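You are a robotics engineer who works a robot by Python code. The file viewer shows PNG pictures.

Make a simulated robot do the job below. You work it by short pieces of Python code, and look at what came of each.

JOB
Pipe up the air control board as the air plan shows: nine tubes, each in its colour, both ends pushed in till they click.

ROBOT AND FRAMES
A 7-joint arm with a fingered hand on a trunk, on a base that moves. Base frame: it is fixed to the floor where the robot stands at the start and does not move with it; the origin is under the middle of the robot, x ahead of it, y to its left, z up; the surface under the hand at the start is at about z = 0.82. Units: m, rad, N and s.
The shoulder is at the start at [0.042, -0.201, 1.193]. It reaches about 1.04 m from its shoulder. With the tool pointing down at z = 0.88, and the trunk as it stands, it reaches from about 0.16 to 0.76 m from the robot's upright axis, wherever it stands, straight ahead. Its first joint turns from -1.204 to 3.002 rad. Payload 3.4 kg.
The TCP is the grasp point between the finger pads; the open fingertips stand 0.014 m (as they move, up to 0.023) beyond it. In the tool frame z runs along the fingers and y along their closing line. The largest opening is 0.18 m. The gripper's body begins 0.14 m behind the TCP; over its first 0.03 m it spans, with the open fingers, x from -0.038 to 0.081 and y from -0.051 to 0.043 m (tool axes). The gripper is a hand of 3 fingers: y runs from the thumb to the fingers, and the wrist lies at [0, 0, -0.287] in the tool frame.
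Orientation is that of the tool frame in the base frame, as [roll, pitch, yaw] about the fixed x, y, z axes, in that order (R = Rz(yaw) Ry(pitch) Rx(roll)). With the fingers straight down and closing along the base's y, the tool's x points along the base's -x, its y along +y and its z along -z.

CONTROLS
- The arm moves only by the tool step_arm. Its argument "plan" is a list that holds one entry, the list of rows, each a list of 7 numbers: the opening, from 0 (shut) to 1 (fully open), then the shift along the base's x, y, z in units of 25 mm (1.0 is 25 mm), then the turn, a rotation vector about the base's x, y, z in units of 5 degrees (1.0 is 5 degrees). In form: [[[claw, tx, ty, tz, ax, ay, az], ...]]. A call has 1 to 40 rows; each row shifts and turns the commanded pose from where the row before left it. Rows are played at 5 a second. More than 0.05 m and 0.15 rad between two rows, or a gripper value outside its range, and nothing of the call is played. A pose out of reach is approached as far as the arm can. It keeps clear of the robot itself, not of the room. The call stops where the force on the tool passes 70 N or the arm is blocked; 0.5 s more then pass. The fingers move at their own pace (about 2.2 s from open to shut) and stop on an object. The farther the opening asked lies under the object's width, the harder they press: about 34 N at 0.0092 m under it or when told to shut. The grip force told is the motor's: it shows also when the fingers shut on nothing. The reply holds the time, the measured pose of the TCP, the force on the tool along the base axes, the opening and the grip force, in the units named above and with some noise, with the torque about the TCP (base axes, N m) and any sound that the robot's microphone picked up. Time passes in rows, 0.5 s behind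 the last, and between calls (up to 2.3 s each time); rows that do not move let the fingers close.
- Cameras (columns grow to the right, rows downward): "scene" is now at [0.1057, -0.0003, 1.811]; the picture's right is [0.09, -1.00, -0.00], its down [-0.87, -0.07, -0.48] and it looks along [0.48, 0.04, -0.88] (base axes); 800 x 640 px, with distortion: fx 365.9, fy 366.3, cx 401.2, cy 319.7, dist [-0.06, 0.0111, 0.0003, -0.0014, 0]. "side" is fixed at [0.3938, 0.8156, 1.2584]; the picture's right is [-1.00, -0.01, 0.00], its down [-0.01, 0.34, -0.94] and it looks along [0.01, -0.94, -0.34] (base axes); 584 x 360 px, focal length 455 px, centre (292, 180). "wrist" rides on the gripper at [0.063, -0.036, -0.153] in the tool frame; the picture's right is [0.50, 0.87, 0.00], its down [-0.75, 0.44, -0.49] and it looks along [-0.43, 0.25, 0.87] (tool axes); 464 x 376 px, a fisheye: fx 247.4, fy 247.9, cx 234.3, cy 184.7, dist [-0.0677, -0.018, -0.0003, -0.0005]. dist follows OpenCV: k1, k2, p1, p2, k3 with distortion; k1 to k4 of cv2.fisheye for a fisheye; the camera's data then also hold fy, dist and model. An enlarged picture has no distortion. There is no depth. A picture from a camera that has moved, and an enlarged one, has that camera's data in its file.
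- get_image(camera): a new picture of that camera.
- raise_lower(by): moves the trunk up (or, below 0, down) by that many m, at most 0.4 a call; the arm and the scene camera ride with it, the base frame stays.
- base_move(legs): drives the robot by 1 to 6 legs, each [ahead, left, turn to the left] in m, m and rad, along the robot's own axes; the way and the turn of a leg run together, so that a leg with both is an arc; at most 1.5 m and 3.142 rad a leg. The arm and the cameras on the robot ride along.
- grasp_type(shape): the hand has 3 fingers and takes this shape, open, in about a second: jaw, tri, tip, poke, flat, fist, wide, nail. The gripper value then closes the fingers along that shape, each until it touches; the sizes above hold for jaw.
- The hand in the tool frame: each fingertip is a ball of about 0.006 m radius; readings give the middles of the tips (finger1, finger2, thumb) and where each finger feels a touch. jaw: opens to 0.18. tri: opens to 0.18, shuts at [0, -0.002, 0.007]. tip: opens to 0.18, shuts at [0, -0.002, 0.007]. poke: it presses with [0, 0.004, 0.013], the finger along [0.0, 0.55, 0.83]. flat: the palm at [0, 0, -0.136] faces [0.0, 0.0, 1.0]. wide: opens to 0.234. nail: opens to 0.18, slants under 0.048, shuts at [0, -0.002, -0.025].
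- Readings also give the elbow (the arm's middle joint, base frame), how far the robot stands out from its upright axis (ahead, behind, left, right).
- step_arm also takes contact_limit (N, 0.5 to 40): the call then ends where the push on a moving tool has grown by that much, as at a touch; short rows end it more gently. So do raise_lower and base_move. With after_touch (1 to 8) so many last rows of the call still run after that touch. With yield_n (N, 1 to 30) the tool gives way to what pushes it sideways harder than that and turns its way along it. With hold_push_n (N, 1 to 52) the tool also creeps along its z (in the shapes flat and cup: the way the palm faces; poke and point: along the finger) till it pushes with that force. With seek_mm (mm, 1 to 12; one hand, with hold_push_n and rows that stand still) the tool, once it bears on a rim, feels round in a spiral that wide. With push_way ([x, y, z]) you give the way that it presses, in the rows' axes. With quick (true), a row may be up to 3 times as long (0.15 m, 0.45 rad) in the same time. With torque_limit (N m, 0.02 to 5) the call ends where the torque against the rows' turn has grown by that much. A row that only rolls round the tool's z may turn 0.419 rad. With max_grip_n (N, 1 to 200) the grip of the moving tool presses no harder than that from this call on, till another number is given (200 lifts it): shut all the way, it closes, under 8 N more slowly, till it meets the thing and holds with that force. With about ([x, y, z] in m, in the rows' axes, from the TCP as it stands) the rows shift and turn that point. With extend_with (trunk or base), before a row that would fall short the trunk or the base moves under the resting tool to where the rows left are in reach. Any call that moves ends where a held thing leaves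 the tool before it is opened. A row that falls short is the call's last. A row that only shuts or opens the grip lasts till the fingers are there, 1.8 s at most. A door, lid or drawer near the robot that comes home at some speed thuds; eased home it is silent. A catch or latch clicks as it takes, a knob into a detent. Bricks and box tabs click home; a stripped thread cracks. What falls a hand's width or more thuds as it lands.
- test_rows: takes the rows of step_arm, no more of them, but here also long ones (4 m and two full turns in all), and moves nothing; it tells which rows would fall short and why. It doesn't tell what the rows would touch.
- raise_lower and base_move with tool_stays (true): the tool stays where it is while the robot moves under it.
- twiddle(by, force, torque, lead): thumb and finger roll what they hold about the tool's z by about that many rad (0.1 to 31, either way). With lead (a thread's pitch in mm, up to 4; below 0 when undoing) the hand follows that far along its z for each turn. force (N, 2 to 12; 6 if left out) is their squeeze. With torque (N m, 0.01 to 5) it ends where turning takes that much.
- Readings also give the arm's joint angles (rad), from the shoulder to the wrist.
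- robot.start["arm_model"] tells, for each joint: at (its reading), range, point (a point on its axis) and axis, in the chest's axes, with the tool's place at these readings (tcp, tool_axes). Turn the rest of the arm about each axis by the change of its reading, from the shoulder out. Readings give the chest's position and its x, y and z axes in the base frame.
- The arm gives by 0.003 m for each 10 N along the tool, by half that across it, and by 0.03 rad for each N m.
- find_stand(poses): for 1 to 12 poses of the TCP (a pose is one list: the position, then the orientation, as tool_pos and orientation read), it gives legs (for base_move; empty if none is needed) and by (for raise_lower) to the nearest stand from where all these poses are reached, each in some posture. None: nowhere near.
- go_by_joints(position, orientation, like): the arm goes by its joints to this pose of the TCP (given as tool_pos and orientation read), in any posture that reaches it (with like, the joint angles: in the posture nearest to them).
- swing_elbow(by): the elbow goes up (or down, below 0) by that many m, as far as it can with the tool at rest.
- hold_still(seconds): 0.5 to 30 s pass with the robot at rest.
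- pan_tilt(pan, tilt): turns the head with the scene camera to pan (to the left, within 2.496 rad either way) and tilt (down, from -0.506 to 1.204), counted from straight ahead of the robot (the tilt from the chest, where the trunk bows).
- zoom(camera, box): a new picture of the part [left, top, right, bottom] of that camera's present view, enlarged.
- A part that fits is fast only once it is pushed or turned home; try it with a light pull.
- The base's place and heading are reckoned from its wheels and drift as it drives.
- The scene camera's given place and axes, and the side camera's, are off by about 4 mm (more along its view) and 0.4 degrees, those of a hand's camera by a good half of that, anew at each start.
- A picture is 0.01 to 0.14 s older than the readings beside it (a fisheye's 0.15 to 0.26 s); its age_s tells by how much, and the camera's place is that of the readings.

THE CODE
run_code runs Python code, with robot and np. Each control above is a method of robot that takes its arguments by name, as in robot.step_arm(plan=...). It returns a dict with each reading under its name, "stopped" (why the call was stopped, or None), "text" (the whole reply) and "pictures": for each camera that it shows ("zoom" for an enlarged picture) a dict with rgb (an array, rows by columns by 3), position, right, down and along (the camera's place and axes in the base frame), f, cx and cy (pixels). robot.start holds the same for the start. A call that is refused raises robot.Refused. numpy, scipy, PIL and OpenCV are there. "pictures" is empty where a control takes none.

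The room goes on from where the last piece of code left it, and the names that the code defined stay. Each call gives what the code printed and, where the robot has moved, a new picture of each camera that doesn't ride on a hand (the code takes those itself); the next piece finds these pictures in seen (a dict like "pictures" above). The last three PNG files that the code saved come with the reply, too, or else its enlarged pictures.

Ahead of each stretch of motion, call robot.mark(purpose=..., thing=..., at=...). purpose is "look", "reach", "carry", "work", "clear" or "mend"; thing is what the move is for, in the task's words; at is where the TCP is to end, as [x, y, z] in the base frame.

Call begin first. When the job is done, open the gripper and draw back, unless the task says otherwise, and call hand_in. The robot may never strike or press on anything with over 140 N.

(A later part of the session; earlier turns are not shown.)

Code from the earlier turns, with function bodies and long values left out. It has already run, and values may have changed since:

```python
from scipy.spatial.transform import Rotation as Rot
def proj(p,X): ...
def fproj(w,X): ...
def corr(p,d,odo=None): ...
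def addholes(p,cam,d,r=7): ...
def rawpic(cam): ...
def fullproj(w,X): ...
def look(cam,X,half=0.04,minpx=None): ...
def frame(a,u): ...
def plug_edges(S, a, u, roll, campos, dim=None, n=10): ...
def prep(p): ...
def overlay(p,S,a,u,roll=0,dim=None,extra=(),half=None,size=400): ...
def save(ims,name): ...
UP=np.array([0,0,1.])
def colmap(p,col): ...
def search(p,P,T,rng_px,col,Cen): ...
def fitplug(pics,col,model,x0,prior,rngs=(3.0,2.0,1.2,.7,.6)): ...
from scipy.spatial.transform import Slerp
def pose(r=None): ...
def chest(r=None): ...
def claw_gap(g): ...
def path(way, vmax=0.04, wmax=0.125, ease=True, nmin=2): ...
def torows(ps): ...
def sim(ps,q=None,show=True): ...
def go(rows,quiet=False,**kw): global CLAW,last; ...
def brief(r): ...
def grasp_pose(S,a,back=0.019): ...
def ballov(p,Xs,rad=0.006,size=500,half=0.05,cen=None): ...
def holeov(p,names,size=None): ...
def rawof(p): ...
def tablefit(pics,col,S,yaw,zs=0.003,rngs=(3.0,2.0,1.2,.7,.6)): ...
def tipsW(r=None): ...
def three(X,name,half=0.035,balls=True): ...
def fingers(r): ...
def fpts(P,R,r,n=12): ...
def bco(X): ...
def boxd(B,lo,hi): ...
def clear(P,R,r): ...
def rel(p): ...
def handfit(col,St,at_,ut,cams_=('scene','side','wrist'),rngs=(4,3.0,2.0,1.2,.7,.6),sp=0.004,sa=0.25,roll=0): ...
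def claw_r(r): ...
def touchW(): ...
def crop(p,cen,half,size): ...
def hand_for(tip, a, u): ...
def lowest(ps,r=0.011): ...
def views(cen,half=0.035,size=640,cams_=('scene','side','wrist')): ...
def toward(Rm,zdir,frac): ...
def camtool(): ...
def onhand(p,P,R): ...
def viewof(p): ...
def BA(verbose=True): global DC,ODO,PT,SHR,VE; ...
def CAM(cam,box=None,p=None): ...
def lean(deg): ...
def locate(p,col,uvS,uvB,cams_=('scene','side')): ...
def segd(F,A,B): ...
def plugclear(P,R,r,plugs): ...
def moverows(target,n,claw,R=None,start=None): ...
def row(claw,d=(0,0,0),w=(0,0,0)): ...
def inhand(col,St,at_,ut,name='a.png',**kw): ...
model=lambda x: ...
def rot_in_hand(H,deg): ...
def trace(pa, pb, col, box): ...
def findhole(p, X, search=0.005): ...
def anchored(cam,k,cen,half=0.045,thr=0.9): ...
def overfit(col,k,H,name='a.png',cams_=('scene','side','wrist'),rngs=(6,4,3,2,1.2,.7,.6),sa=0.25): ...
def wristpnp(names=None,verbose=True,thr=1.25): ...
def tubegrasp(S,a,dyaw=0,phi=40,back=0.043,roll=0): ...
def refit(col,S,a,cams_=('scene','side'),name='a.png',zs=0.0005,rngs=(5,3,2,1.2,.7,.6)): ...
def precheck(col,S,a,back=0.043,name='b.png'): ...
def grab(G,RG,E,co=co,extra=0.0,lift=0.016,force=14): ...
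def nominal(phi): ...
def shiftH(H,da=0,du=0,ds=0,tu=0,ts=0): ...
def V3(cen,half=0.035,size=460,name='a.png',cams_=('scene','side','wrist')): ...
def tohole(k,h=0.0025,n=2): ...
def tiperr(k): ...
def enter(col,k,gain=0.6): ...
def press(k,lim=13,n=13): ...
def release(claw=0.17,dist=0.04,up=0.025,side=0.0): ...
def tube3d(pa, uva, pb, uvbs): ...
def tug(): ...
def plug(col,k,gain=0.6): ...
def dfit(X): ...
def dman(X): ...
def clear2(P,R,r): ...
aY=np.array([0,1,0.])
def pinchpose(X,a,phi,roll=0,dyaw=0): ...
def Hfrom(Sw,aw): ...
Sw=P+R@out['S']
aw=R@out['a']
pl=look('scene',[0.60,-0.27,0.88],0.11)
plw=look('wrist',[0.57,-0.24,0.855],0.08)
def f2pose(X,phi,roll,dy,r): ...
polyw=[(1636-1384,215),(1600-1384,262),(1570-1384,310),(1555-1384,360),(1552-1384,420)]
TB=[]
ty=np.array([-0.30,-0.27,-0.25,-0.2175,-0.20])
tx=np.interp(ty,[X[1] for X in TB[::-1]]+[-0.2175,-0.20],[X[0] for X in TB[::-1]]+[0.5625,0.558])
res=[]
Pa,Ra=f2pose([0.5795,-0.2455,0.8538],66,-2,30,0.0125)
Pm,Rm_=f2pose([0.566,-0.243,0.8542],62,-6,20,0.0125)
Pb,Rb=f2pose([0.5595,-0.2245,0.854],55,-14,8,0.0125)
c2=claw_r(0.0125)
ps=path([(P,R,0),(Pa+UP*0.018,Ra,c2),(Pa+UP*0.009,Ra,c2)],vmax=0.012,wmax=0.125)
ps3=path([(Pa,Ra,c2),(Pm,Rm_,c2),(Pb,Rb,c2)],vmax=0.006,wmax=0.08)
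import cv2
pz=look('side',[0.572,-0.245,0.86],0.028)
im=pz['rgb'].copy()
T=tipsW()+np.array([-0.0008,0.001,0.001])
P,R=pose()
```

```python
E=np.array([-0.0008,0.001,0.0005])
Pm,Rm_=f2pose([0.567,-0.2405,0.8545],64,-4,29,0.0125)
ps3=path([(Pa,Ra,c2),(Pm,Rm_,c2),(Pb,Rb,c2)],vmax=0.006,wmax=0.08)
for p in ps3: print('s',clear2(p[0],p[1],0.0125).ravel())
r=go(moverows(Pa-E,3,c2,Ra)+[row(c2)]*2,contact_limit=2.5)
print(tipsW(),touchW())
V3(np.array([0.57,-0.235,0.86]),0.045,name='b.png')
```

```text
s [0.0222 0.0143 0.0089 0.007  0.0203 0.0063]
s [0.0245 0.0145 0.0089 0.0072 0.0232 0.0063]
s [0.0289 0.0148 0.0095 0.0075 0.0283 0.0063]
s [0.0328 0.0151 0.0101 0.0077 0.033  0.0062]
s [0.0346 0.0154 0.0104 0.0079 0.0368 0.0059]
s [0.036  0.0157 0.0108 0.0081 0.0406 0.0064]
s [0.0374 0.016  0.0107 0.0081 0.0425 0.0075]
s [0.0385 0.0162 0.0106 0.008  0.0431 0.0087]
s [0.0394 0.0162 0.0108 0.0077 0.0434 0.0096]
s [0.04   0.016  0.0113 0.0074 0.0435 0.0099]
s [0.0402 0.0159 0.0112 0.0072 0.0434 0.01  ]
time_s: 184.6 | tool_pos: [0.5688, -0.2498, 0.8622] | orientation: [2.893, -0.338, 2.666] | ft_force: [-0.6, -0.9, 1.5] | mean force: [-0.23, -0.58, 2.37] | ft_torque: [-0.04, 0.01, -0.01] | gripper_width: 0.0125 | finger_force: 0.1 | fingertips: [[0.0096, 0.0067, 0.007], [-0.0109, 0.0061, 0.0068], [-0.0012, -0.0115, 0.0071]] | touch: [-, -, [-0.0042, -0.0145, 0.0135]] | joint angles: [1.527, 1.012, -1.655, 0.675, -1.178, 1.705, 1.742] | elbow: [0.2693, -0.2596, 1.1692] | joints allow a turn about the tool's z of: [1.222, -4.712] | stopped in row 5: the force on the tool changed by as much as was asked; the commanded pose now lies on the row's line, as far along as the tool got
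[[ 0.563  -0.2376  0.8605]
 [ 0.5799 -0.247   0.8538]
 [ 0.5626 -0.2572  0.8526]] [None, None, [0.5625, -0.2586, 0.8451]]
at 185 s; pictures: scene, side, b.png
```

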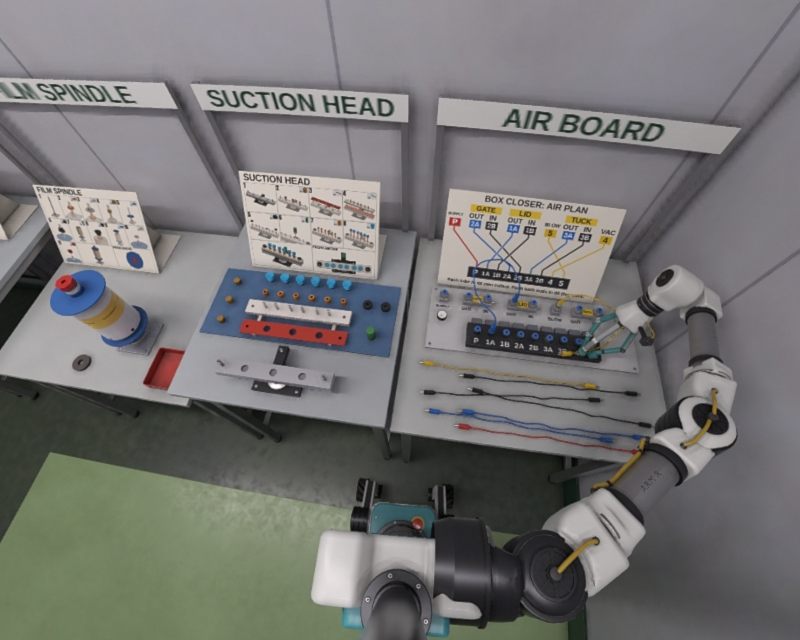

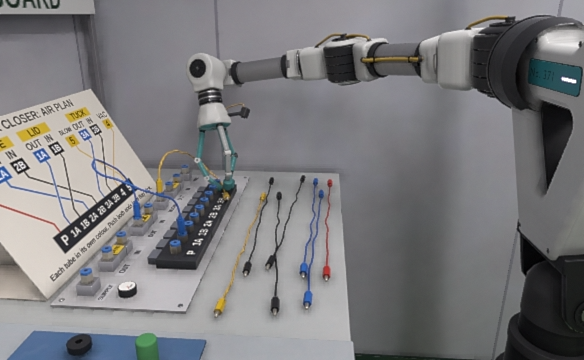

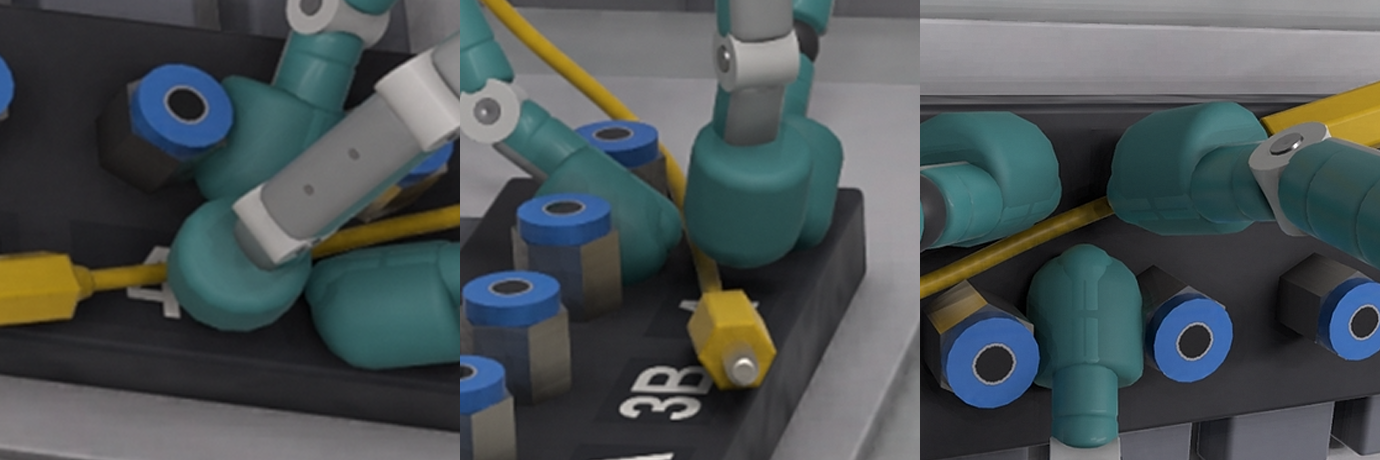

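```python
rows=torows(ps3); rows[0][3]+=0.0012/0.025
r=go(rows+[row(c2)]*2,contact_limit=4)
print(tipsW(),touchW())
P,R=pose()
V3(np.array([0.55,-0.205,0.855]),0.045,name='b.png')
h=Hfrom(Sw+np.array([-0.014,0,-0.002]),[-0.3,0.95,0])
out=inhand('Y',h['S'],h['a'],h['u'],rngs=(10,6,4,3,2,1.2,0.7,0.6))
Sw2=P+R@out['S']; aw2=R@out['a']; print(Sw2,aw2,Sw2-aw2*0.043)
```

```text
time_s: 187.1 | tool_pos: [0.5449, -0.2273, 0.8619] | orientation: [2.595, -0.369, 2.414] | ft_force: [0.3, 0.2, -0.5] | mean force: [0.45, -0.06, -0.25] | ft_torque: [0.01, -0.01, 0.0] | gripper_width: 0.0131 | finger_force: 0.1 | fingertips: [[0.0096, 0.0067, 0.007], [-0.0109, 0.0061, 0.0068], [-0.0012, -0.0115, 0.0071]] | joint angles: [1.309, 1.312, -1.524, 1.051, -0.853, 1.393, 1.977] | elbow: [0.1635, -0.3141, 1.1534] | joints allow a turn about the tool's z of: [1.047, -4.887]
[[ 0.5438 -0.2138  0.863 ]
 [ 0.5576 -0.2269  0.8555]
 [ 0.5384 -0.2297  0.8502]] []
plug [ 0.5458 -0.1734  0.8566] [-0.297  0.95   0.095] roll -0.09 0.19 [27, 33, 8]
tips (along,up,side) [[-0.0371, 0.01, -0.014], [-0.0544, 0.0041, -0.0048], [-0.0519, -0.0015, -0.0239]] phi 63.1
[ 0.5458 -0.1734  0.8566] [-0.2974  0.95    0.0955] [ 0.5586 -0.2143  0.8525]
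at 187 s; pictures: scene, side, b.png, a.png
```

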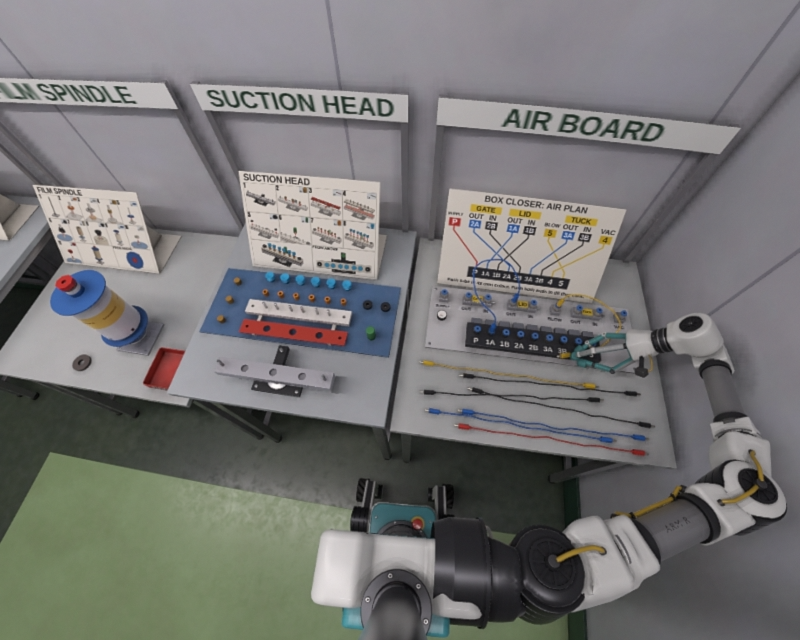

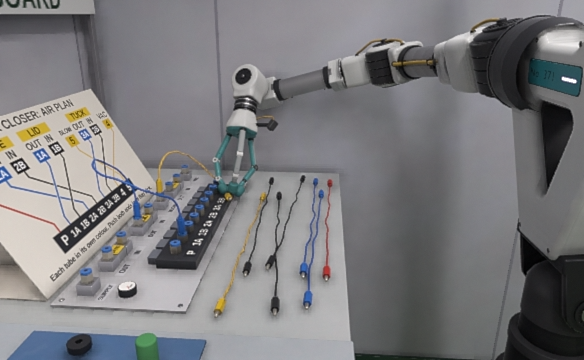

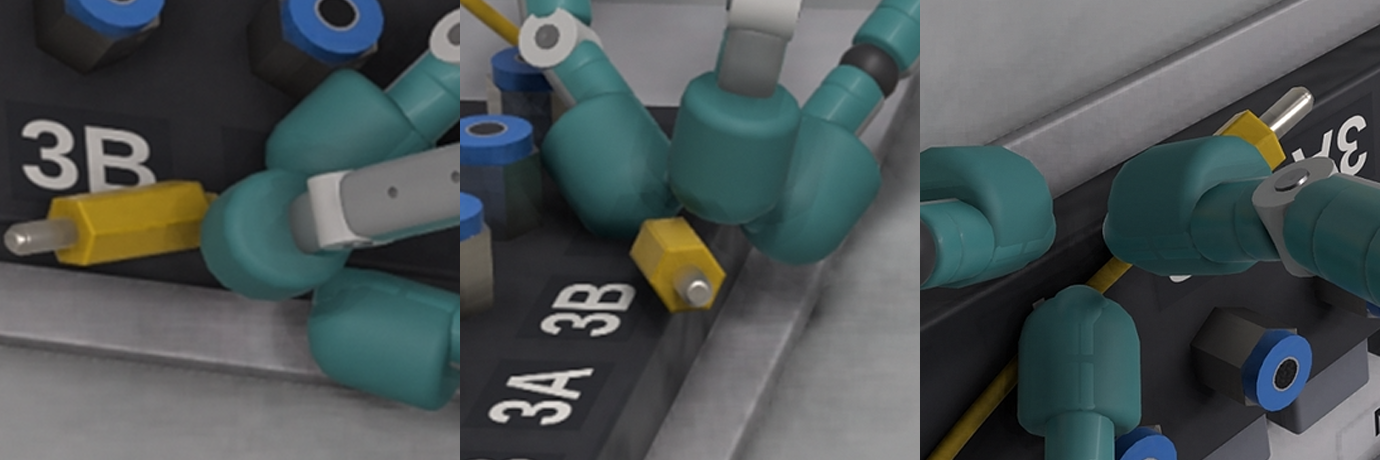

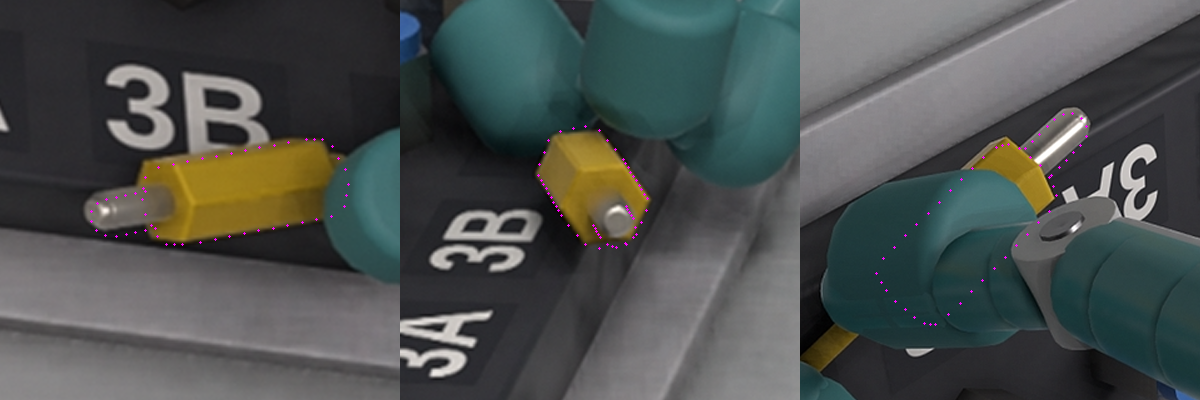

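```python
Sw,aw=Sw2,aw2
res=[]
for back in (0.039,0.041):
  Xp=Sw-aw*back
  for phi in (42,48,54):
    for ro in (-10,-16,-22):
      for dy in (-15,-8,0,8):
        Gs,Rs=pinchpose(Xp,aY,phi,ro,dy)
        F=fpts(Gs,Rs,0.004); Gs=Gs+UP*(0.8528-F[2][0][2]); Fs=fpts(Gs,Rs,0.004)
        Go=Gs.copy(); Fo=fpts(Go,Rs,0.0105); Go=Go+UP*max(0,0.0062-dman(Fo[2][:6]).min()); Fo=fpts(Go,Rs,0.0105)
        c=min(dfit(Fo[1]).min(),dfit(Fs[1]).min())
        res.append((back,phi,ro,dy,round(dfit(Fo[1]).min(),4),round(dfit(Fs[1]).min(),4),'z shut',np.round([f[0][2]-0.847 for f in Fs],4).tolist(),'open',np.round([f[0][2]-0.847 for f in Fo],4).tolist(),np.round(Gs-Rs[:,2]*0.287,3).tolist()))
for t in res:
    if min(t[4],t[5])>0.0075: print(t)
```

```text
(0.039, 42, -16, -15, np.float64(0.0091), np.float64(0.0096), 'z shut', [0.011, 0.0077, 0.0058], 'open', [0.0196, 0.0109, 0.0059], [0.448, -0.405, 1.044])
(0.039, 42, -22, -15, np.float64(0.011), np.float64(0.0126), 'z shut', [0.0112, 0.0084, 0.0058], 'open', [0.0202, 0.0128, 0.006], [0.429, -0.4, 1.038])
(0.039, 42, -22, -8, np.float64(0.0081), np.float64(0.0095), 'z shut', [0.0112, 0.0084, 0.0058], 'open', [0.0202, 0.0128, 0.006], [0.453, -0.414, 1.038])
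(0.039, 48, -10, -15, np.float64(0.0081), np.float64(0.0095), 'z shut', [0.0104, 0.007, 0.0058], 'open', [0.0178, 0.009, 0.0058], [0.47, -0.388, 1.07])
(0.039, 48, -16, -15, np.float64(0.0098), np.float64(0.0116), 'z shut', [0.0106, 0.0077, 0.0058], 'open', [0.0185, 0.0109, 0.0059], [0.448, -0.382, 1.065])
(0.039, 48, -22, -15, np.float64(0.012), np.float64(0.0135), 'z shut', [0.0108, 0.0084, 0.0058], 'open', [0.0191, 0.0128, 0.006], [0.427, -0.376, 1.058])
(0.039, 48, -22, -8, np.float64(0.009), np.float64(0.0107), 'z shut', [0.0108, 0.0084, 0.0058], 'open', [0.0191, 0.0128, 0.0059], [0.448, -0.391, 1.058])
(0.039, 54, -10, -15, np.float64(0.0084), np.float64(0.0103), 'z shut', [0.0099, 0.007, 0.0058], 'open', [0.0165, 0.009, 0.0058], [0.473, -0.363, 1.089])
(0.039, 54, -16, -15, np.float64(0.0105), np.float64(0.0122), 'z shut', [0.0101, 0.0077, 0.0058], 'open', [0.0173, 0.0109, 0.0059], [0.45, -0.357, 1.084])
(0.039, 54, -16, -8, np.float64(0.0076), np.float64(0.0093), 'z shut', [0.0101, 0.0077, 0.0058], 'open', [0.0173, 0.0109, 0.0059], [0.468, -0.369, 1.084])
(0.039, 54, -22, -15, np.float64(0.0128), np.float64(0.0144), 'z shut', [0.0104, 0.0084, 0.0058], 'open', [0.0179, 0.0128, 0.0059], [0.427, -0.351, 1.076])
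(0.039, 54, -22, -8, np.float64(0.01), np.float64(0.0116), 'z shut', [0.0104, 0.0084, 0.0058], 'open', [0.0179, 0.0128, 0.0059], [0.445, -0.366, 1.076])
(0.041, 42, -16, -15, np.float64(0.0087), np.float64(0.0083), 'z shut', [0.011, 0.0077, 0.0058], 'open', [0.0197, 0.011, 0.006], [0.449, -0.407, 1.044])
(0.041, 42, -22, -15, np.float64(0.0108), np.float64(0.0124), 'z shut', [0.0112, 0.0084, 0.0058], 'open', [0.0202, 0.0128, 0.006], [0.43, -0.401, 1.038])
(0.041, 42, -22, -8, np.float64(0.0082), np.float64(0.0096), 'z shut', [0.0112, 0.0084, 0.0058], 'open', [0.0202, 0.0128, 0.006], [0.454, -0.416, 1.038])
(0.041, 48, -10, -15, np.float64(0.0078), np.float64(0.0082), 'z shut', [0.0104, 0.007, 0.0058], 'open', [0.0179, 0.0091, 0.006], [0.471, -0.39, 1.07])
(0.041, 48, -16, -15, np.float64(0.0097), np.float64(0.0117), 'z shut', [0.0106, 0.0077, 0.0058], 'open', [0.0186, 0.011, 0.006], [0.449, -0.384, 1.065])
(0.041, 48, -22, -15, np.float64(0.0117), np.float64(0.0134), 'z shut', [0.0108, 0.0084, 0.0058], 'open', [0.0192, 0.0128, 0.006], [0.428, -0.378, 1.058])
(0.041, 48, -22, -8, np.float64(0.009), np.float64(0.0108), 'z shut', [0.0108, 0.0084, 0.0058], 'open', [0.0192, 0.0128, 0.006], [0.449, -0.393, 1.058])
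(0.041, 54, -10, -15, np.float64(0.0086), np.float64(0.0104), 'z shut', [0.0099, 0.007, 0.0058], 'open', [0.0167, 0.0091, 0.006], [0.474, -0.365, 1.089])
(0.041, 54, -16, -15, np.float64(0.0104), np.float64(0.0122), 'z shut', [0.0101, 0.0077, 0.0058], 'open', [0.0174, 0.011, 0.006], [0.45, -0.359, 1.084])
(0.041, 54, -16, -8, np.float64(0.0077), np.float64(0.0095), 'z shut', [0.0101, 0.0077, 0.0058], 'open', [0.0174, 0.011, 0.006], [0.469, -0.371, 1.084])
(0.041, 54, -22, -15, np.float64(0.0124), np.float64(0.0141), 'z shut', [0.0104, 0.0084, 0.0058], 'open', [0.018, 0.0128, 0.006], [0.427, -0.353, 1.076])
(0.041, 54, -22, -8, np.float64(0.01), np.float64(0.0117), 'z shut', [0.0104, 0.0084, 0.0058], 'open', [0.018, 0.0128, 0.006], [0.445, -0.368, 1.076])
at 187 s; pictures: none, as the robot has not moved
```

```python
Xp=Sw-aw*0.0415
c3=claw_r(0.011)
Gs,Rs=pinchpose(Xp,aY,43,-19,-10); Gs=Gs+UP*(0.8528-fpts(Gs,Rs,0.004)[2][0][2])
Go=Gs+UP*max(0,0.0062-dman(fpts(Gs,Rs,0.011)[2][:6]).min())
print(Gs,Go,clear2(Go,Rs,0.011).ravel())
P,R=pose(); Rm=Slerp([0,1],Rot.from_matrix([R,Rs]))
ps=path([(P,R,c2),(P+UP*0.006+np.array([0.002,0,0]),Rm(0.2).as_matrix(),c2),(Go-E+UP*0.007,Rs,c2)],vmax=0.007,wmax=0.1)
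for p in ps[::2]: print(clear2(p[0],p[1],0.0125).ravel())
r=go(torows(ps)+[row(c2)]*2,contact_limit=4)
E=wristpnp()
P,R=pose()
h=Hfrom(Sw,aw)
out=inhand('Y',h['S'],h['a'],h['u'],rngs=(6,4,3,2,1.2,0.7,0.6))
Sw2=P+R@out['S']; aw2=R@out['a']; print(Sw2,aw2,Sw2-aw2*0.0415)
V3(np.array([0.555,-0.205,0.858]),0.045,name='b.png')
```

```text
[ 0.5553 -0.2147  0.8598] [ 0.5553 -0.2147  0.8644] [0.0324 0.0207 0.008  0.0124 0.035  0.0062]
[0.0413 0.0178 0.0112 0.0087 0.0453 0.012 ]
[0.0389 0.0237 0.0145 0.0153 0.0427 0.0131]
[0.0355 0.0271 0.0127 0.0182 0.0373 0.0121]
[0.0337 0.0282 0.0091 0.0188 0.0349 0.0118]
time_s: 188.9 | tool_pos: [0.5568, -0.2154, 0.8715] | orientation: [2.365, -0.446, 2.253] | ft_force: [-0.2, -0.3, -0.8] | mean force: [0.46, 0.14, 0.57] | ft_torque: [-0.04, -0.03, 0.01] | gripper_width: 0.0131 | finger_force: 0.0 | fingertips: [[0.0096, 0.0067, 0.007], [-0.0109, 0.0061, 0.0068], [-0.0012, -0.0115, 0.0071]] | joint angles: [1.131, 1.433, -1.494, 1.215, -0.518, 1.127, 1.969] | elbow: [0.1177, -0.3264, 1.1561] | joints allow a turn about the tool's z of: [1.047, -5.061]
true-read mm [0.5 1.  1.1] +- [1.  0.3 0.8] rot [-0.0013 -0.0002  0.0013] ['2B', '5'] res 0.1
plug [ 0.5456 -0.1724  0.8578] [-0.294  0.941  0.168] roll 0.35 0.19 [30, 24, 31]
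tips (along,up,side) [[-0.0292, 0.023, -0.0], [-0.0478, 0.018, 0.0071], [-0.0405, 0.007, -0.008]] phi 64.6
[ 0.5456 -0.1724  0.8578] [-0.2943  0.9409  0.1678] [ 0.5578 -0.2115  0.8509]
at 189 s; pictures: scene, side, a.png, b.png
```

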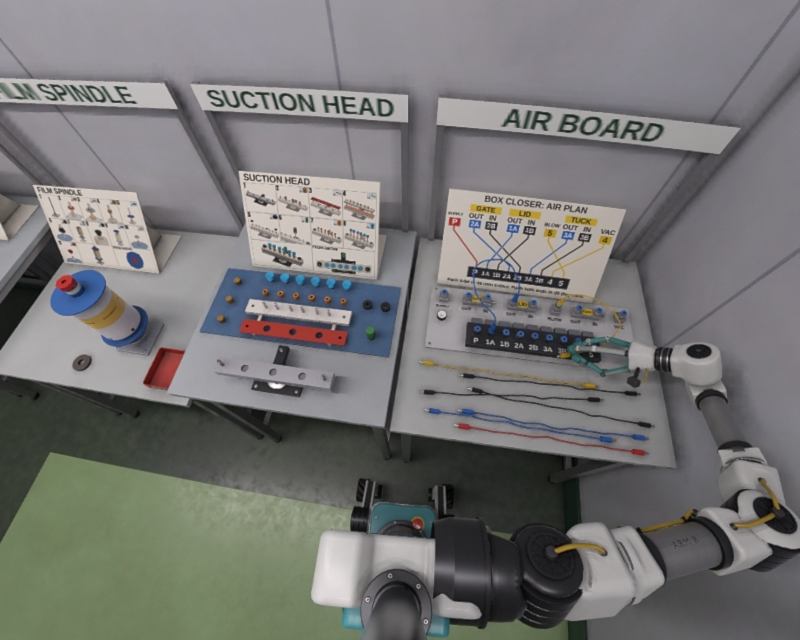

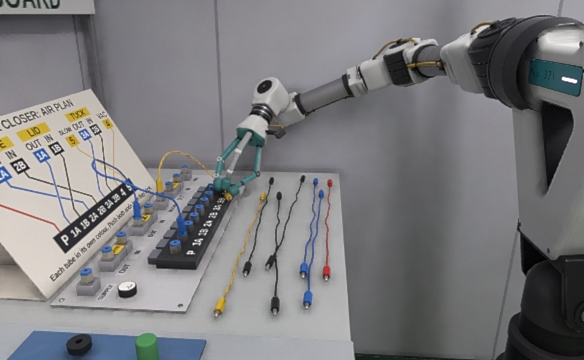

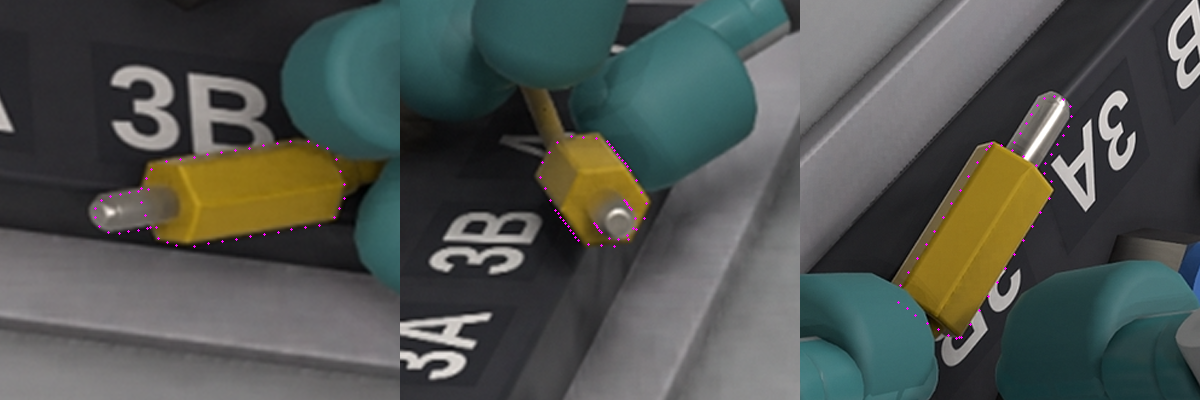

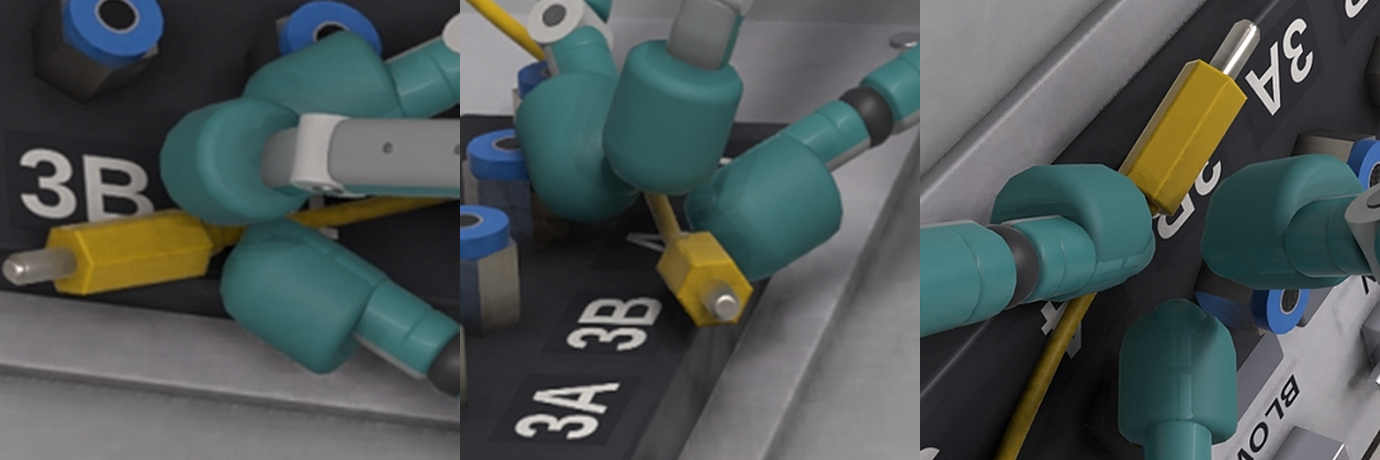

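```python
Sw,aw=Sw2,aw2; E=np.array([0.0005,0.001,0.0])
Xp=Sw-aw*0.0395
Gs,Rs=pinchpose(Xp,aY,44,-14,-13); Gs=Gs+UP*(0.8528-fpts(Gs,Rs,0.004)[2][0][2])
Go=Gs+UP*max(0,0.0062-dman(fpts(Gs,Rs,0.012)[2][:6]).min())
print(Gs,Go,clear2(Go,Rs,0.012).ravel(),clear2(Gs,Rs,0.004).ravel())
r=go(moverows(Go-E+UP*0.002,2,c2,Rs)+[row(c2,-UP*0.0015)]*4,contact_limit=2.5)
print(tipsW(),touchW())
V3(np.array([0.555,-0.205,0.858]),0.045,name='b.png')
```

```text
[ 0.5549 -0.2114  0.8598] [ 0.5549 -0.2114  0.8632] [0.0303 0.02   0.0069 0.01   0.0381 0.0055] [0.0317 0.011  0.0097 0.0077 0.0327 0.006 ]
time_s: 190.5 | tool_pos: [0.556, -0.2125, 0.8632] | orientation: [2.451, -0.511, 2.153] | ft_force: [-1.0, 0.3, 0.9] | ft_torque: [0.0, 0.02, -0.02] | gripper_width: 0.0133 | finger_force: 0.0 | fingertips: [[0.0096, 0.0067, 0.007], [-0.0109, 0.0061, 0.0068], [-0.0012, -0.0115, 0.0071]] | touch: [-, -, [-0.004, -0.0127, 0.0142]] | joint angles: [1.148, 1.428, -1.499, 1.222, -0.574, 1.127, 2.115] | elbow: [0.1191, -0.3269, 1.1554] | joints allow a turn about the tool's z of: [0.873, -5.061] | stopped in row 5: the force on the tool changed by as much as was asked; the commanded pose now lies on the row's line, as far along as the tool got
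[[ 0.5591 -0.1998  0.8669]
 [ 0.5684 -0.2149  0.8567]
 [ 0.5495 -0.2105  0.8514]] [None, None, [0.5522, -0.208, 0.8446]]
at 190 s; pictures: scene, side, b.png
```

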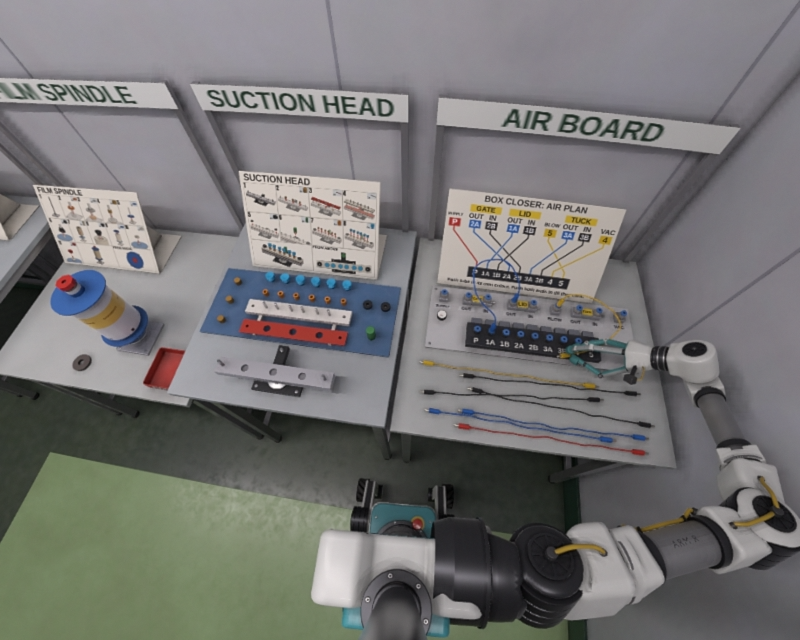

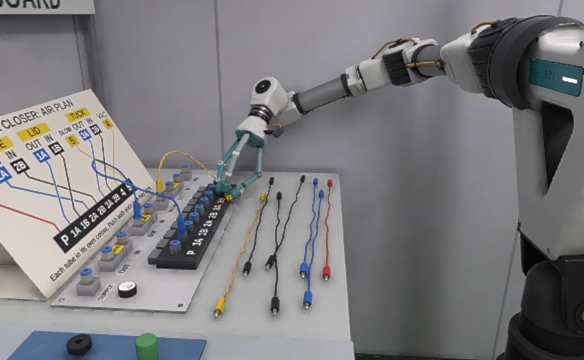

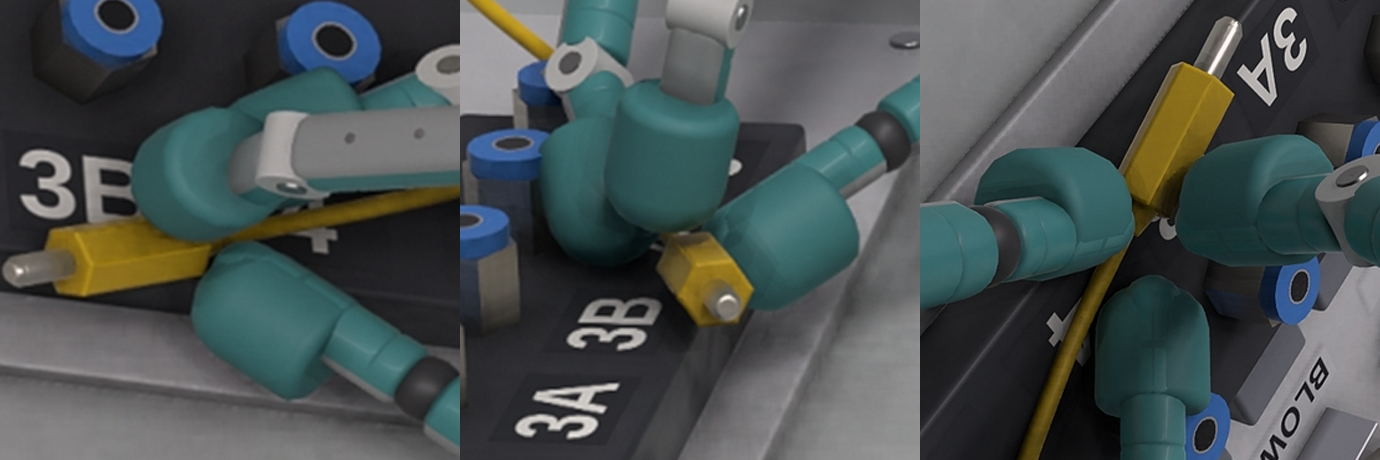

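```python
r=go([row(c2,[0,-0.001,-0.0015]),row(0,[0,-0.0005,-0.002]),row(0,[0,0,-0.0015]),row(0),row(0)],max_grip_n=14)
print(tipsW(),touchW())
r=go([row(0,[-0.001,0,0.007])]*4+[row(0)]*2)
V3(np.array([0.555,-0.20,0.872]),0.05,name='b.png')
```

```text
time_s: 192.1 | tool_pos: [0.556, -0.2131, 0.8621] | orientation: [2.449, -0.51, 2.155] | ft_force: [0.1, 0.3, 4.2] | mean force: [-0.75, -0.27, 3.98] | ft_torque: [0.06, 0.02, -0.02] | gripper_width: 0.0 | finger_force: 5.2 | fingertips: [[0.0077, 0.0057, 0.0062], [-0.0025, 0.0056, 0.0074], [-0.0004, -0.0009, 0.0068]] | touch: [[0.0067, 0.0038, 0.0116], -, -] | joint angles: [1.141, 1.422, -1.501, 1.211, -0.565, 1.127, 2.101] | elbow: [0.1229, -0.3287, 1.1549] | joints allow a turn about the tool's z of: [0.873, -5.061]
[[ 0.559  -0.2024  0.8649]
 [ 0.5642 -0.2091  0.859 ]
 [ 0.5577 -0.209   0.8568]] [[0.5596, -0.1999, 0.8597], None, None]
time_s: 194.0 | tool_pos: [0.5514, -0.2125, 0.8876] | orientation: [2.453, -0.507, 2.153] | ft_force: [0.6, 0.5, -0.1] | mean force: [0.04, -0.27, 0.15] | ft_torque: [-0.03, -0.02, 0.02] | gripper_width: 0.0 | finger_force: 14.8 | fingertips: [[0.0059, 0.0036, 0.0055], [-0.0019, 0.0052, 0.008], [0.0, -0.0016, 0.0073]] | joint angles: [1.175, 1.452, -1.475, 1.246, -0.604, 1.155, 2.157] | elbow: [0.1108, -0.3283, 1.1616] | joints allow a turn about the tool's z of: [0.873, -5.061]
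at 194 s; pictures: scene, side, b.png
```

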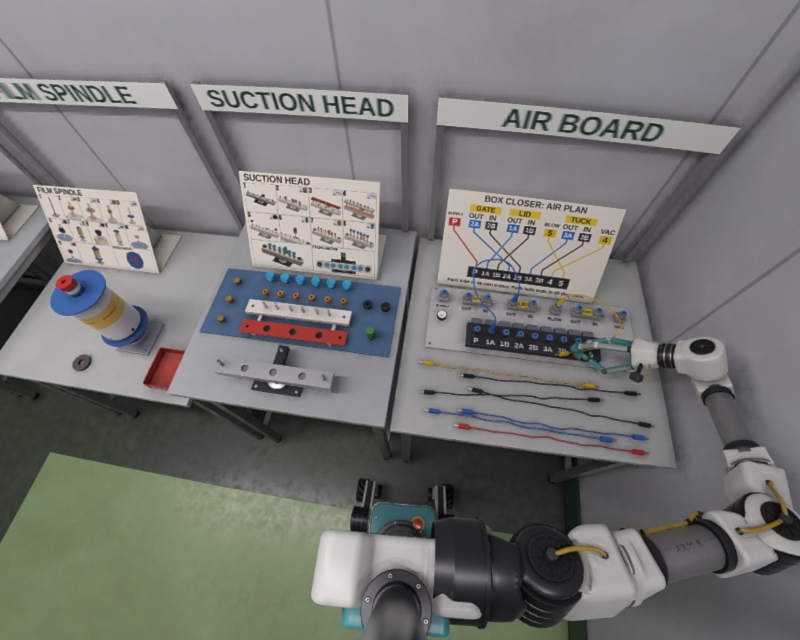

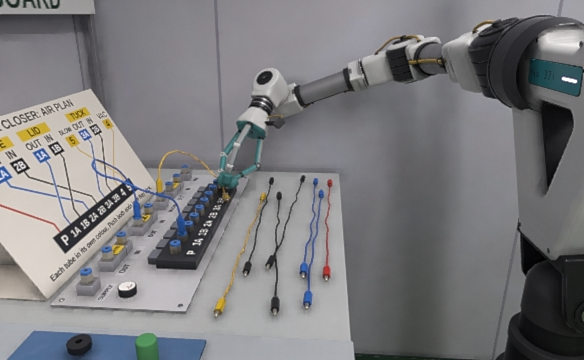

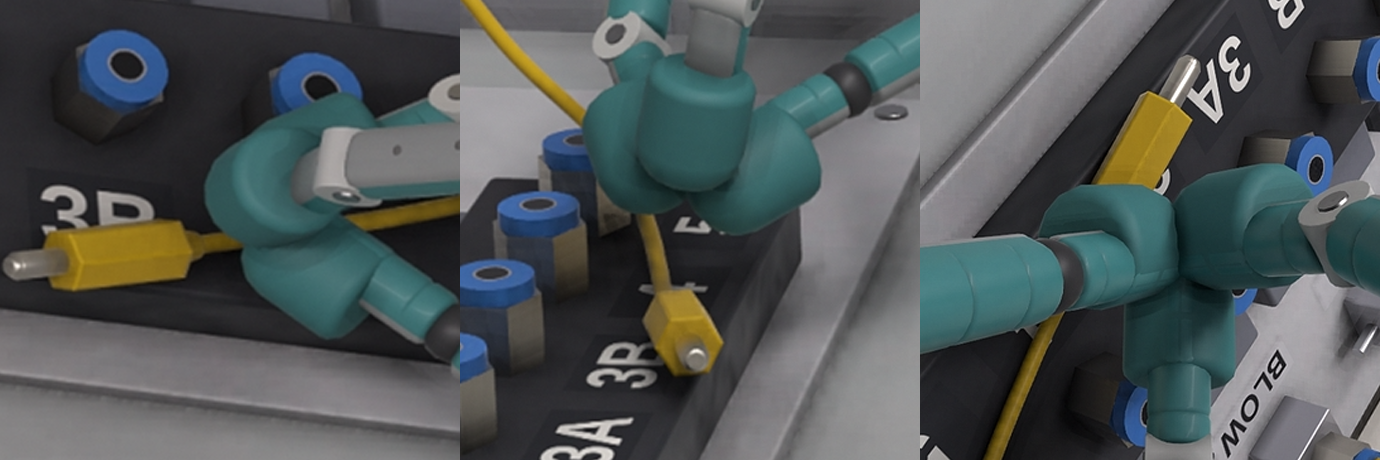

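```python
P,R=pose()
h=Hfrom(Sw,aw)
out=inhand('Y',h['S'],h['a'],h['u'],rngs=(6,4,3,2,1.2,0.7,0.6))
Sw=P+R@out['S']; aw=R@out['a']; print(Sw,aw,Sw-aw*0.028)
Xr=Sw-aw*0.021
for dy in (15,22,30):
  for ro in (-8,-15):
    Pa,Ra=f2pose([Xr[0]+0.0145,Xr[1]+0.001,0.854],46,ro,dy,0.02)
    print(dy,ro,clear2(Pa,Ra,0.02).ravel(),plugclear(Pa,Ra,0.02,[(Sw,aw)]),np.round([f[0] for f in fpts(Pa,Ra,0.02)],4).tolist(),Pa-Ra[:,2]*0.287)
```

```text
plug [ 0.5512 -0.168   0.8576] [-0.249  0.96   0.128] roll -0.06 0.17 [33, 35, 19]
tips (along,up,side) [[-0.0311, 0.0308, -0.0188], [-0.0367, 0.0288, -0.013], [-0.0356, 0.0242, -0.0183]] phi 62.1
[ 0.5512 -0.168   0.8576] [-0.2495  0.9598  0.1284] [ 0.5582 -0.1948  0.854 ]
15 -8 [0.0418 0.0262 0.0057 0.0072 0.0481 0.013 ] [np.float64(0.0092), np.float64(0.0075), np.float64(0.0139)] [[0.546, -0.1715, 0.8722], [0.571, -0.1871, 0.854], [0.5378, -0.196, 0.8492]] [ 0.576  -0.3897  1.0679]
15 -15 [0.043  0.0243 0.0064 0.0072 0.0472 0.0119] [np.float64(0.0079), np.float64(0.0075), np.float64(0.0146)] [[0.544, -0.172, 0.8696], [0.571, -0.1871, 0.854], [0.5386, -0.1958, 0.845]] [ 0.5512 -0.3964  1.0605]
22 -8 [0.0427 0.0266 0.0032 0.0072 0.0467 0.0114] [np.float64(0.0105), np.float64(0.0075), np.float64(0.0137)] [[0.5443, -0.1746, 0.8722], [0.571, -0.1871, 0.854], [0.5391, -0.2, 0.8492]] [ 0.6007 -0.3876  1.0679]
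22 -15 [0.0439 0.0248 0.004  0.0072 0.0467 0.0104] [np.float64(0.0095), np.float64(0.0075), np.float64(0.0143)] [[0.5424, -0.1754, 0.8696], [0.571, -0.1871, 0.854], [0.5399, -0.1997, 0.845]] [ 0.5768 -0.3973  1.0605]
30 -8 [0.0435 0.027  0.0004 0.0072 0.0415 0.0091] [np.float64(0.0121), np.float64(0.0075), np.float64(0.0138)] [[0.5428, -0.1785, 0.8722], [0.571, -0.1871, 0.854], [0.5412, -0.2043, 0.8492]] [ 0.6283 -0.3815  1.0679]
30 -15 [0.0447 0.0252 0.0012 0.0072 0.0416 0.0081] [np.float64(0.0115), np.float64(0.0075), np.float64(0.0145)] [[0.541, -0.1795, 0.8696], [0.571, -0.1871, 0.854], [0.542, -0.2038, 0.845]] [ 0.606  -0.3944  1.0605]
at 194 s; pictures: a.png
```

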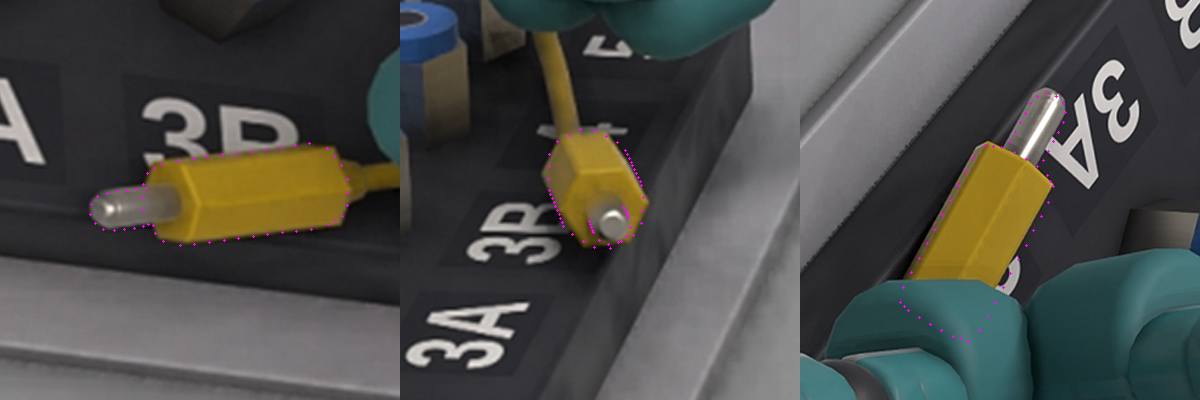

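```python
for dy in (8,12,16):
  for y in (-0.189,-0.192):
    Pa,Ra=f2pose([0.5715,y,0.854],48,-15,dy,0.02); print(dy,y,clear2(Pa,Ra,0.02).ravel()[2:4],plugclear(Pa,Ra,0.02,[(Sw,aw)]))
Pa,Ra=f2pose([0.5715,-0.191,0.8545],48,-15,14,0.02)
Pb,Rb=f2pose([0.546,-0.189,0.854],46,-22,12,0.02)
c4=claw_r(0.02)
ps3=path([(Pa,Ra,c4),(Pb,Rb,c4)],vmax=0.006,wmax=0.08)
for p in ps3: print('s',clear2(p[0],p[1],0.02).ravel(),round(fpts(p[0],p[1],0.02)[2][:,2].min(),4))
P,R=pose()
ps=path([(P,R,0),(Pa+UP*0.016,Ra,c4),(Pa+UP*0.006,Ra,c4)],vmax=0.012,wmax=0.125)
for p in ps: print(clear2(p[0],p[1],0.02).ravel())
```

```text
8 -0.189 [0.0045 0.0072] [np.float64(0.0058), np.float64(0.0075), np.float64(0.0144)]
8 -0.192 [0.0026 0.0072] [np.float64(0.0062), np.float64(0.007), np.float64(0.015)]
12 -0.189 [0.0062 0.0072] [np.float64(0.0065), np.float64(0.0075), np.float64(0.0145)]
12 -0.192 [0.0041 0.0072] [np.float64(0.0071), np.float64(0.007), np.float64(0.0151)]
16 -0.189 [0.0072 0.0072] [np.float64(0.0074), np.float64(0.0075), np.float64(0.0144)]
16 -0.192 [0.006  0.0072] [np.float64(0.0082), np.float64(0.007), np.float64(0.0154)]
s [0.0416 0.0237 0.006  0.0077 0.0476 0.0113] 0.8455
s [0.0437 0.0243 0.0055 0.0077 0.0495 0.0134] 0.8451
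s [0.0478 0.0259 0.0053 0.0076 0.0531 0.0173] 0.8444
s [0.0527 0.0284 0.0063 0.0075 0.0575 0.0218] 0.8436
s [0.0575 0.0315 0.0086 0.0074 0.0618 0.0264] 0.8427
s [0.0624 0.0351 0.0116 0.0073 0.0662 0.0309] 0.8419
s [0.0661 0.038  0.0144 0.008  0.0694 0.0344] 0.8413
s [0.0678 0.0394 0.0159 0.0088 0.071  0.0359] 0.841
[0.0447 0.0501 0.0186 0.0332 0.0477 0.0278]
[0.0448 0.0498 0.0187 0.0332 0.0484 0.0277]
[0.0452 0.0487 0.0189 0.0325 0.0496 0.027 ]
[0.0458 0.0465 0.019  0.0307 0.0494 0.0252]
[0.0463 0.0435 0.0179 0.0279 0.0482 0.0225]
[0.0464 0.0397 0.0142 0.0242 0.0476 0.019 ]
[0.0444 0.0336 0.0116 0.0179 0.0476 0.0144]
[0.043  0.0295 0.01   0.0137 0.0476 0.0123]
at 194 s; pictures: none, as the robot has not moved
```

```python
res=[]
for rr in (0.02,0.026):
 for phi in (46,52,58,64):
  for ro in (-10,-17,-24):
   for dy in (12,18,24):
    for y in (-0.189,-0.193):
      Pa,Ra=f2pose([0.5715,y,0.8542],phi,ro,dy,rr); F=fpts(Pa,Ra,rr)
      d=np.array([-0.012,0.002,0]); c=min(dfit(F[1]).min(),dfit(F[1]+d*0.5).min(),dfit(F[1]+d).min())
      pc=plugclear(Pa,Ra,rr,[(Sw,aw)])
      if F[2][:,2].min()>0.836: res.append((round(min(c,pc[0]),4),rr,phi,ro,dy,y,round(c,4),pc[0],round(F[2][:,2].min(),4)))
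res.sort(key=lambda t:-t[0])
for t in res[:8]: print(t)
```

```text
(np.float64(0.0106), 0.026, 64, -17, 18, -0.193, np.float64(0.0106), np.float64(0.0109), np.float64(0.841))
(np.float64(0.0098), 0.026, 58, -17, 18, -0.193, np.float64(0.0098), np.float64(0.0126), np.float64(0.841))
(np.float64(0.0094), 0.026, 64, -10, 18, -0.193, np.float64(0.0094), np.float64(0.0112), np.float64(0.8464))
(np.float64(0.0094), 0.026, 64, -17, 24, -0.193, np.float64(0.0094), np.float64(0.0131), np.float64(0.841))
(np.float64(0.0093), 0.026, 64, -10, 12, -0.193, np.float64(0.0099), np.float64(0.0093), np.float64(0.8464))
(np.float64(0.0092), 0.026, 58, -10, 18, -0.193, np.float64(0.0092), np.float64(0.0132), np.float64(0.8464))
(np.float64(0.0092), 0.026, 58, -17, 12, -0.189, np.float64(0.0092), np.float64(0.0105), np.float64(0.841))
(np.float64(0.0092), 0.026, 58, -17, 24, -0.193, np.float64(0.0092), np.float64(0.0149), np.float64(0.841))
at 194 s; pictures: none, as the robot has not moved
```

```python
rr=0.026; c4=claw_r(rr)
Pa,Ra=f2pose([0.572,-0.1915,0.8545],60,-16,17,rr)
Pb,Rb=f2pose([0.548,-0.189,0.854],56,-18,15,rr)
E=np.array([0.0,0.001,0.0])
P,R=pose()
ps=path([(P,R,0),(Pa-E+UP*0.018,Ra,c4),(Pa-E+UP*0.008,Ra,c4)],vmax=0.012,wmax=0.125)
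r=go(torows(ps)+[row(c4)]*2)
E=wristpnp(); E[2]=0
r=go(moverows(Pa-E,3,c4,Ra)+[row(c4)],contact_limit=2.5)
print(tipsW(),touchW())
if tipsW()[1][2]<0.857:
    ps3=path([(Pa,Ra,c4),(Pb,Rb,c4)],vmax=0.006,wmax=0.08)
    r=go(torows(ps3)+[row(c4)]*2,contact_limit=3)
    print(tipsW(),touchW())
V3(np.array([0.545,-0.195,0.852]),0.05,name='b.png')
```

```text
time_s: 196.1 | tool_pos: [0.5459, -0.193, 0.8674] | orientation: [2.618, -0.284, 2.54] | ft_force: [-0.2, -0.4, 0.5] | mean force: [0.78, 0.57, 0.18] | ft_torque: [-0.03, 0.01, 0.01] | gripper_width: 0.0389 | finger_force: 0.0 | fingertips: [[0.0235, 0.0127, 0.0076], [-0.0216, 0.0129, 0.0074], [0.0001, -0.026, 0.0069]] | joint angles: [1.3, 1.312, -1.452, 1.169, -0.972, 1.379, 1.969] | elbow: [0.1625, -0.3162, 1.157] | joints allow a turn about the tool's z of: [1.047, -4.887]
true-read mm [-0.5 -0.1  1.9] +- [0.3 0.3 0.5] rot [-0.001  -0.0006  0.0007] ['TI', '2B', '3A', '4', '5'] res 0.2
time_s: 197.1 | tool_pos: [0.5454, -0.192, 0.8619] | orientation: [2.618, -0.284, 2.54] | ft_force: [0.4, -0.4, 1.3] | ft_torque: [0.02, -0.05, 0.01] | gripper_width: 0.039 | finger_force: 0.0 | fingertips: [[0.0235, 0.0127, 0.0076], [-0.0216, 0.0129, 0.0074], [0.0001, -0.026, 0.0069]] | joint angles: [1.29, 1.309, -1.454, 1.171, -0.97, 1.365, 1.967] | elbow: [0.1649, -0.3164, 1.1539] | joints allow a turn about the tool's z of: [1.047, -4.887]
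[[ 0.5351 -0.167   0.8683]
 [ 0.5709 -0.1915  0.8559]
 [ 0.5301 -0.2047  0.8437]] []
time_s: 199.1 | tool_pos: [0.5228, -0.1887, 0.8585] | orientation: [2.554, -0.312, 2.552] | ft_force: [-0.2, 0.1, -1.4] | mean force: [-0.07, 0.1, -0.27] | ft_torque: [0.01, -0.01, 0.0] | gripper_width: 0.0389 | finger_force: 0.0 | fingertips: [[0.0235, 0.0127, 0.0076], [-0.0216, 0.0129, 0.0074], [0.0001, -0.026, 0.0069]] | joint angles: [1.225, 1.372, -1.447, 1.227, -0.876, 1.332, 1.916] | elbow: [0.1417, -0.3204, 1.1563] | joints allow a turn about the tool's z of: [1.047, -4.887]
[[ 0.5126 -0.1641  0.8664]
 [ 0.5484 -0.188   0.8528]
 [ 0.5077 -0.2     0.8393]] []
at 199 s; pictures: scene, side, b.png
```

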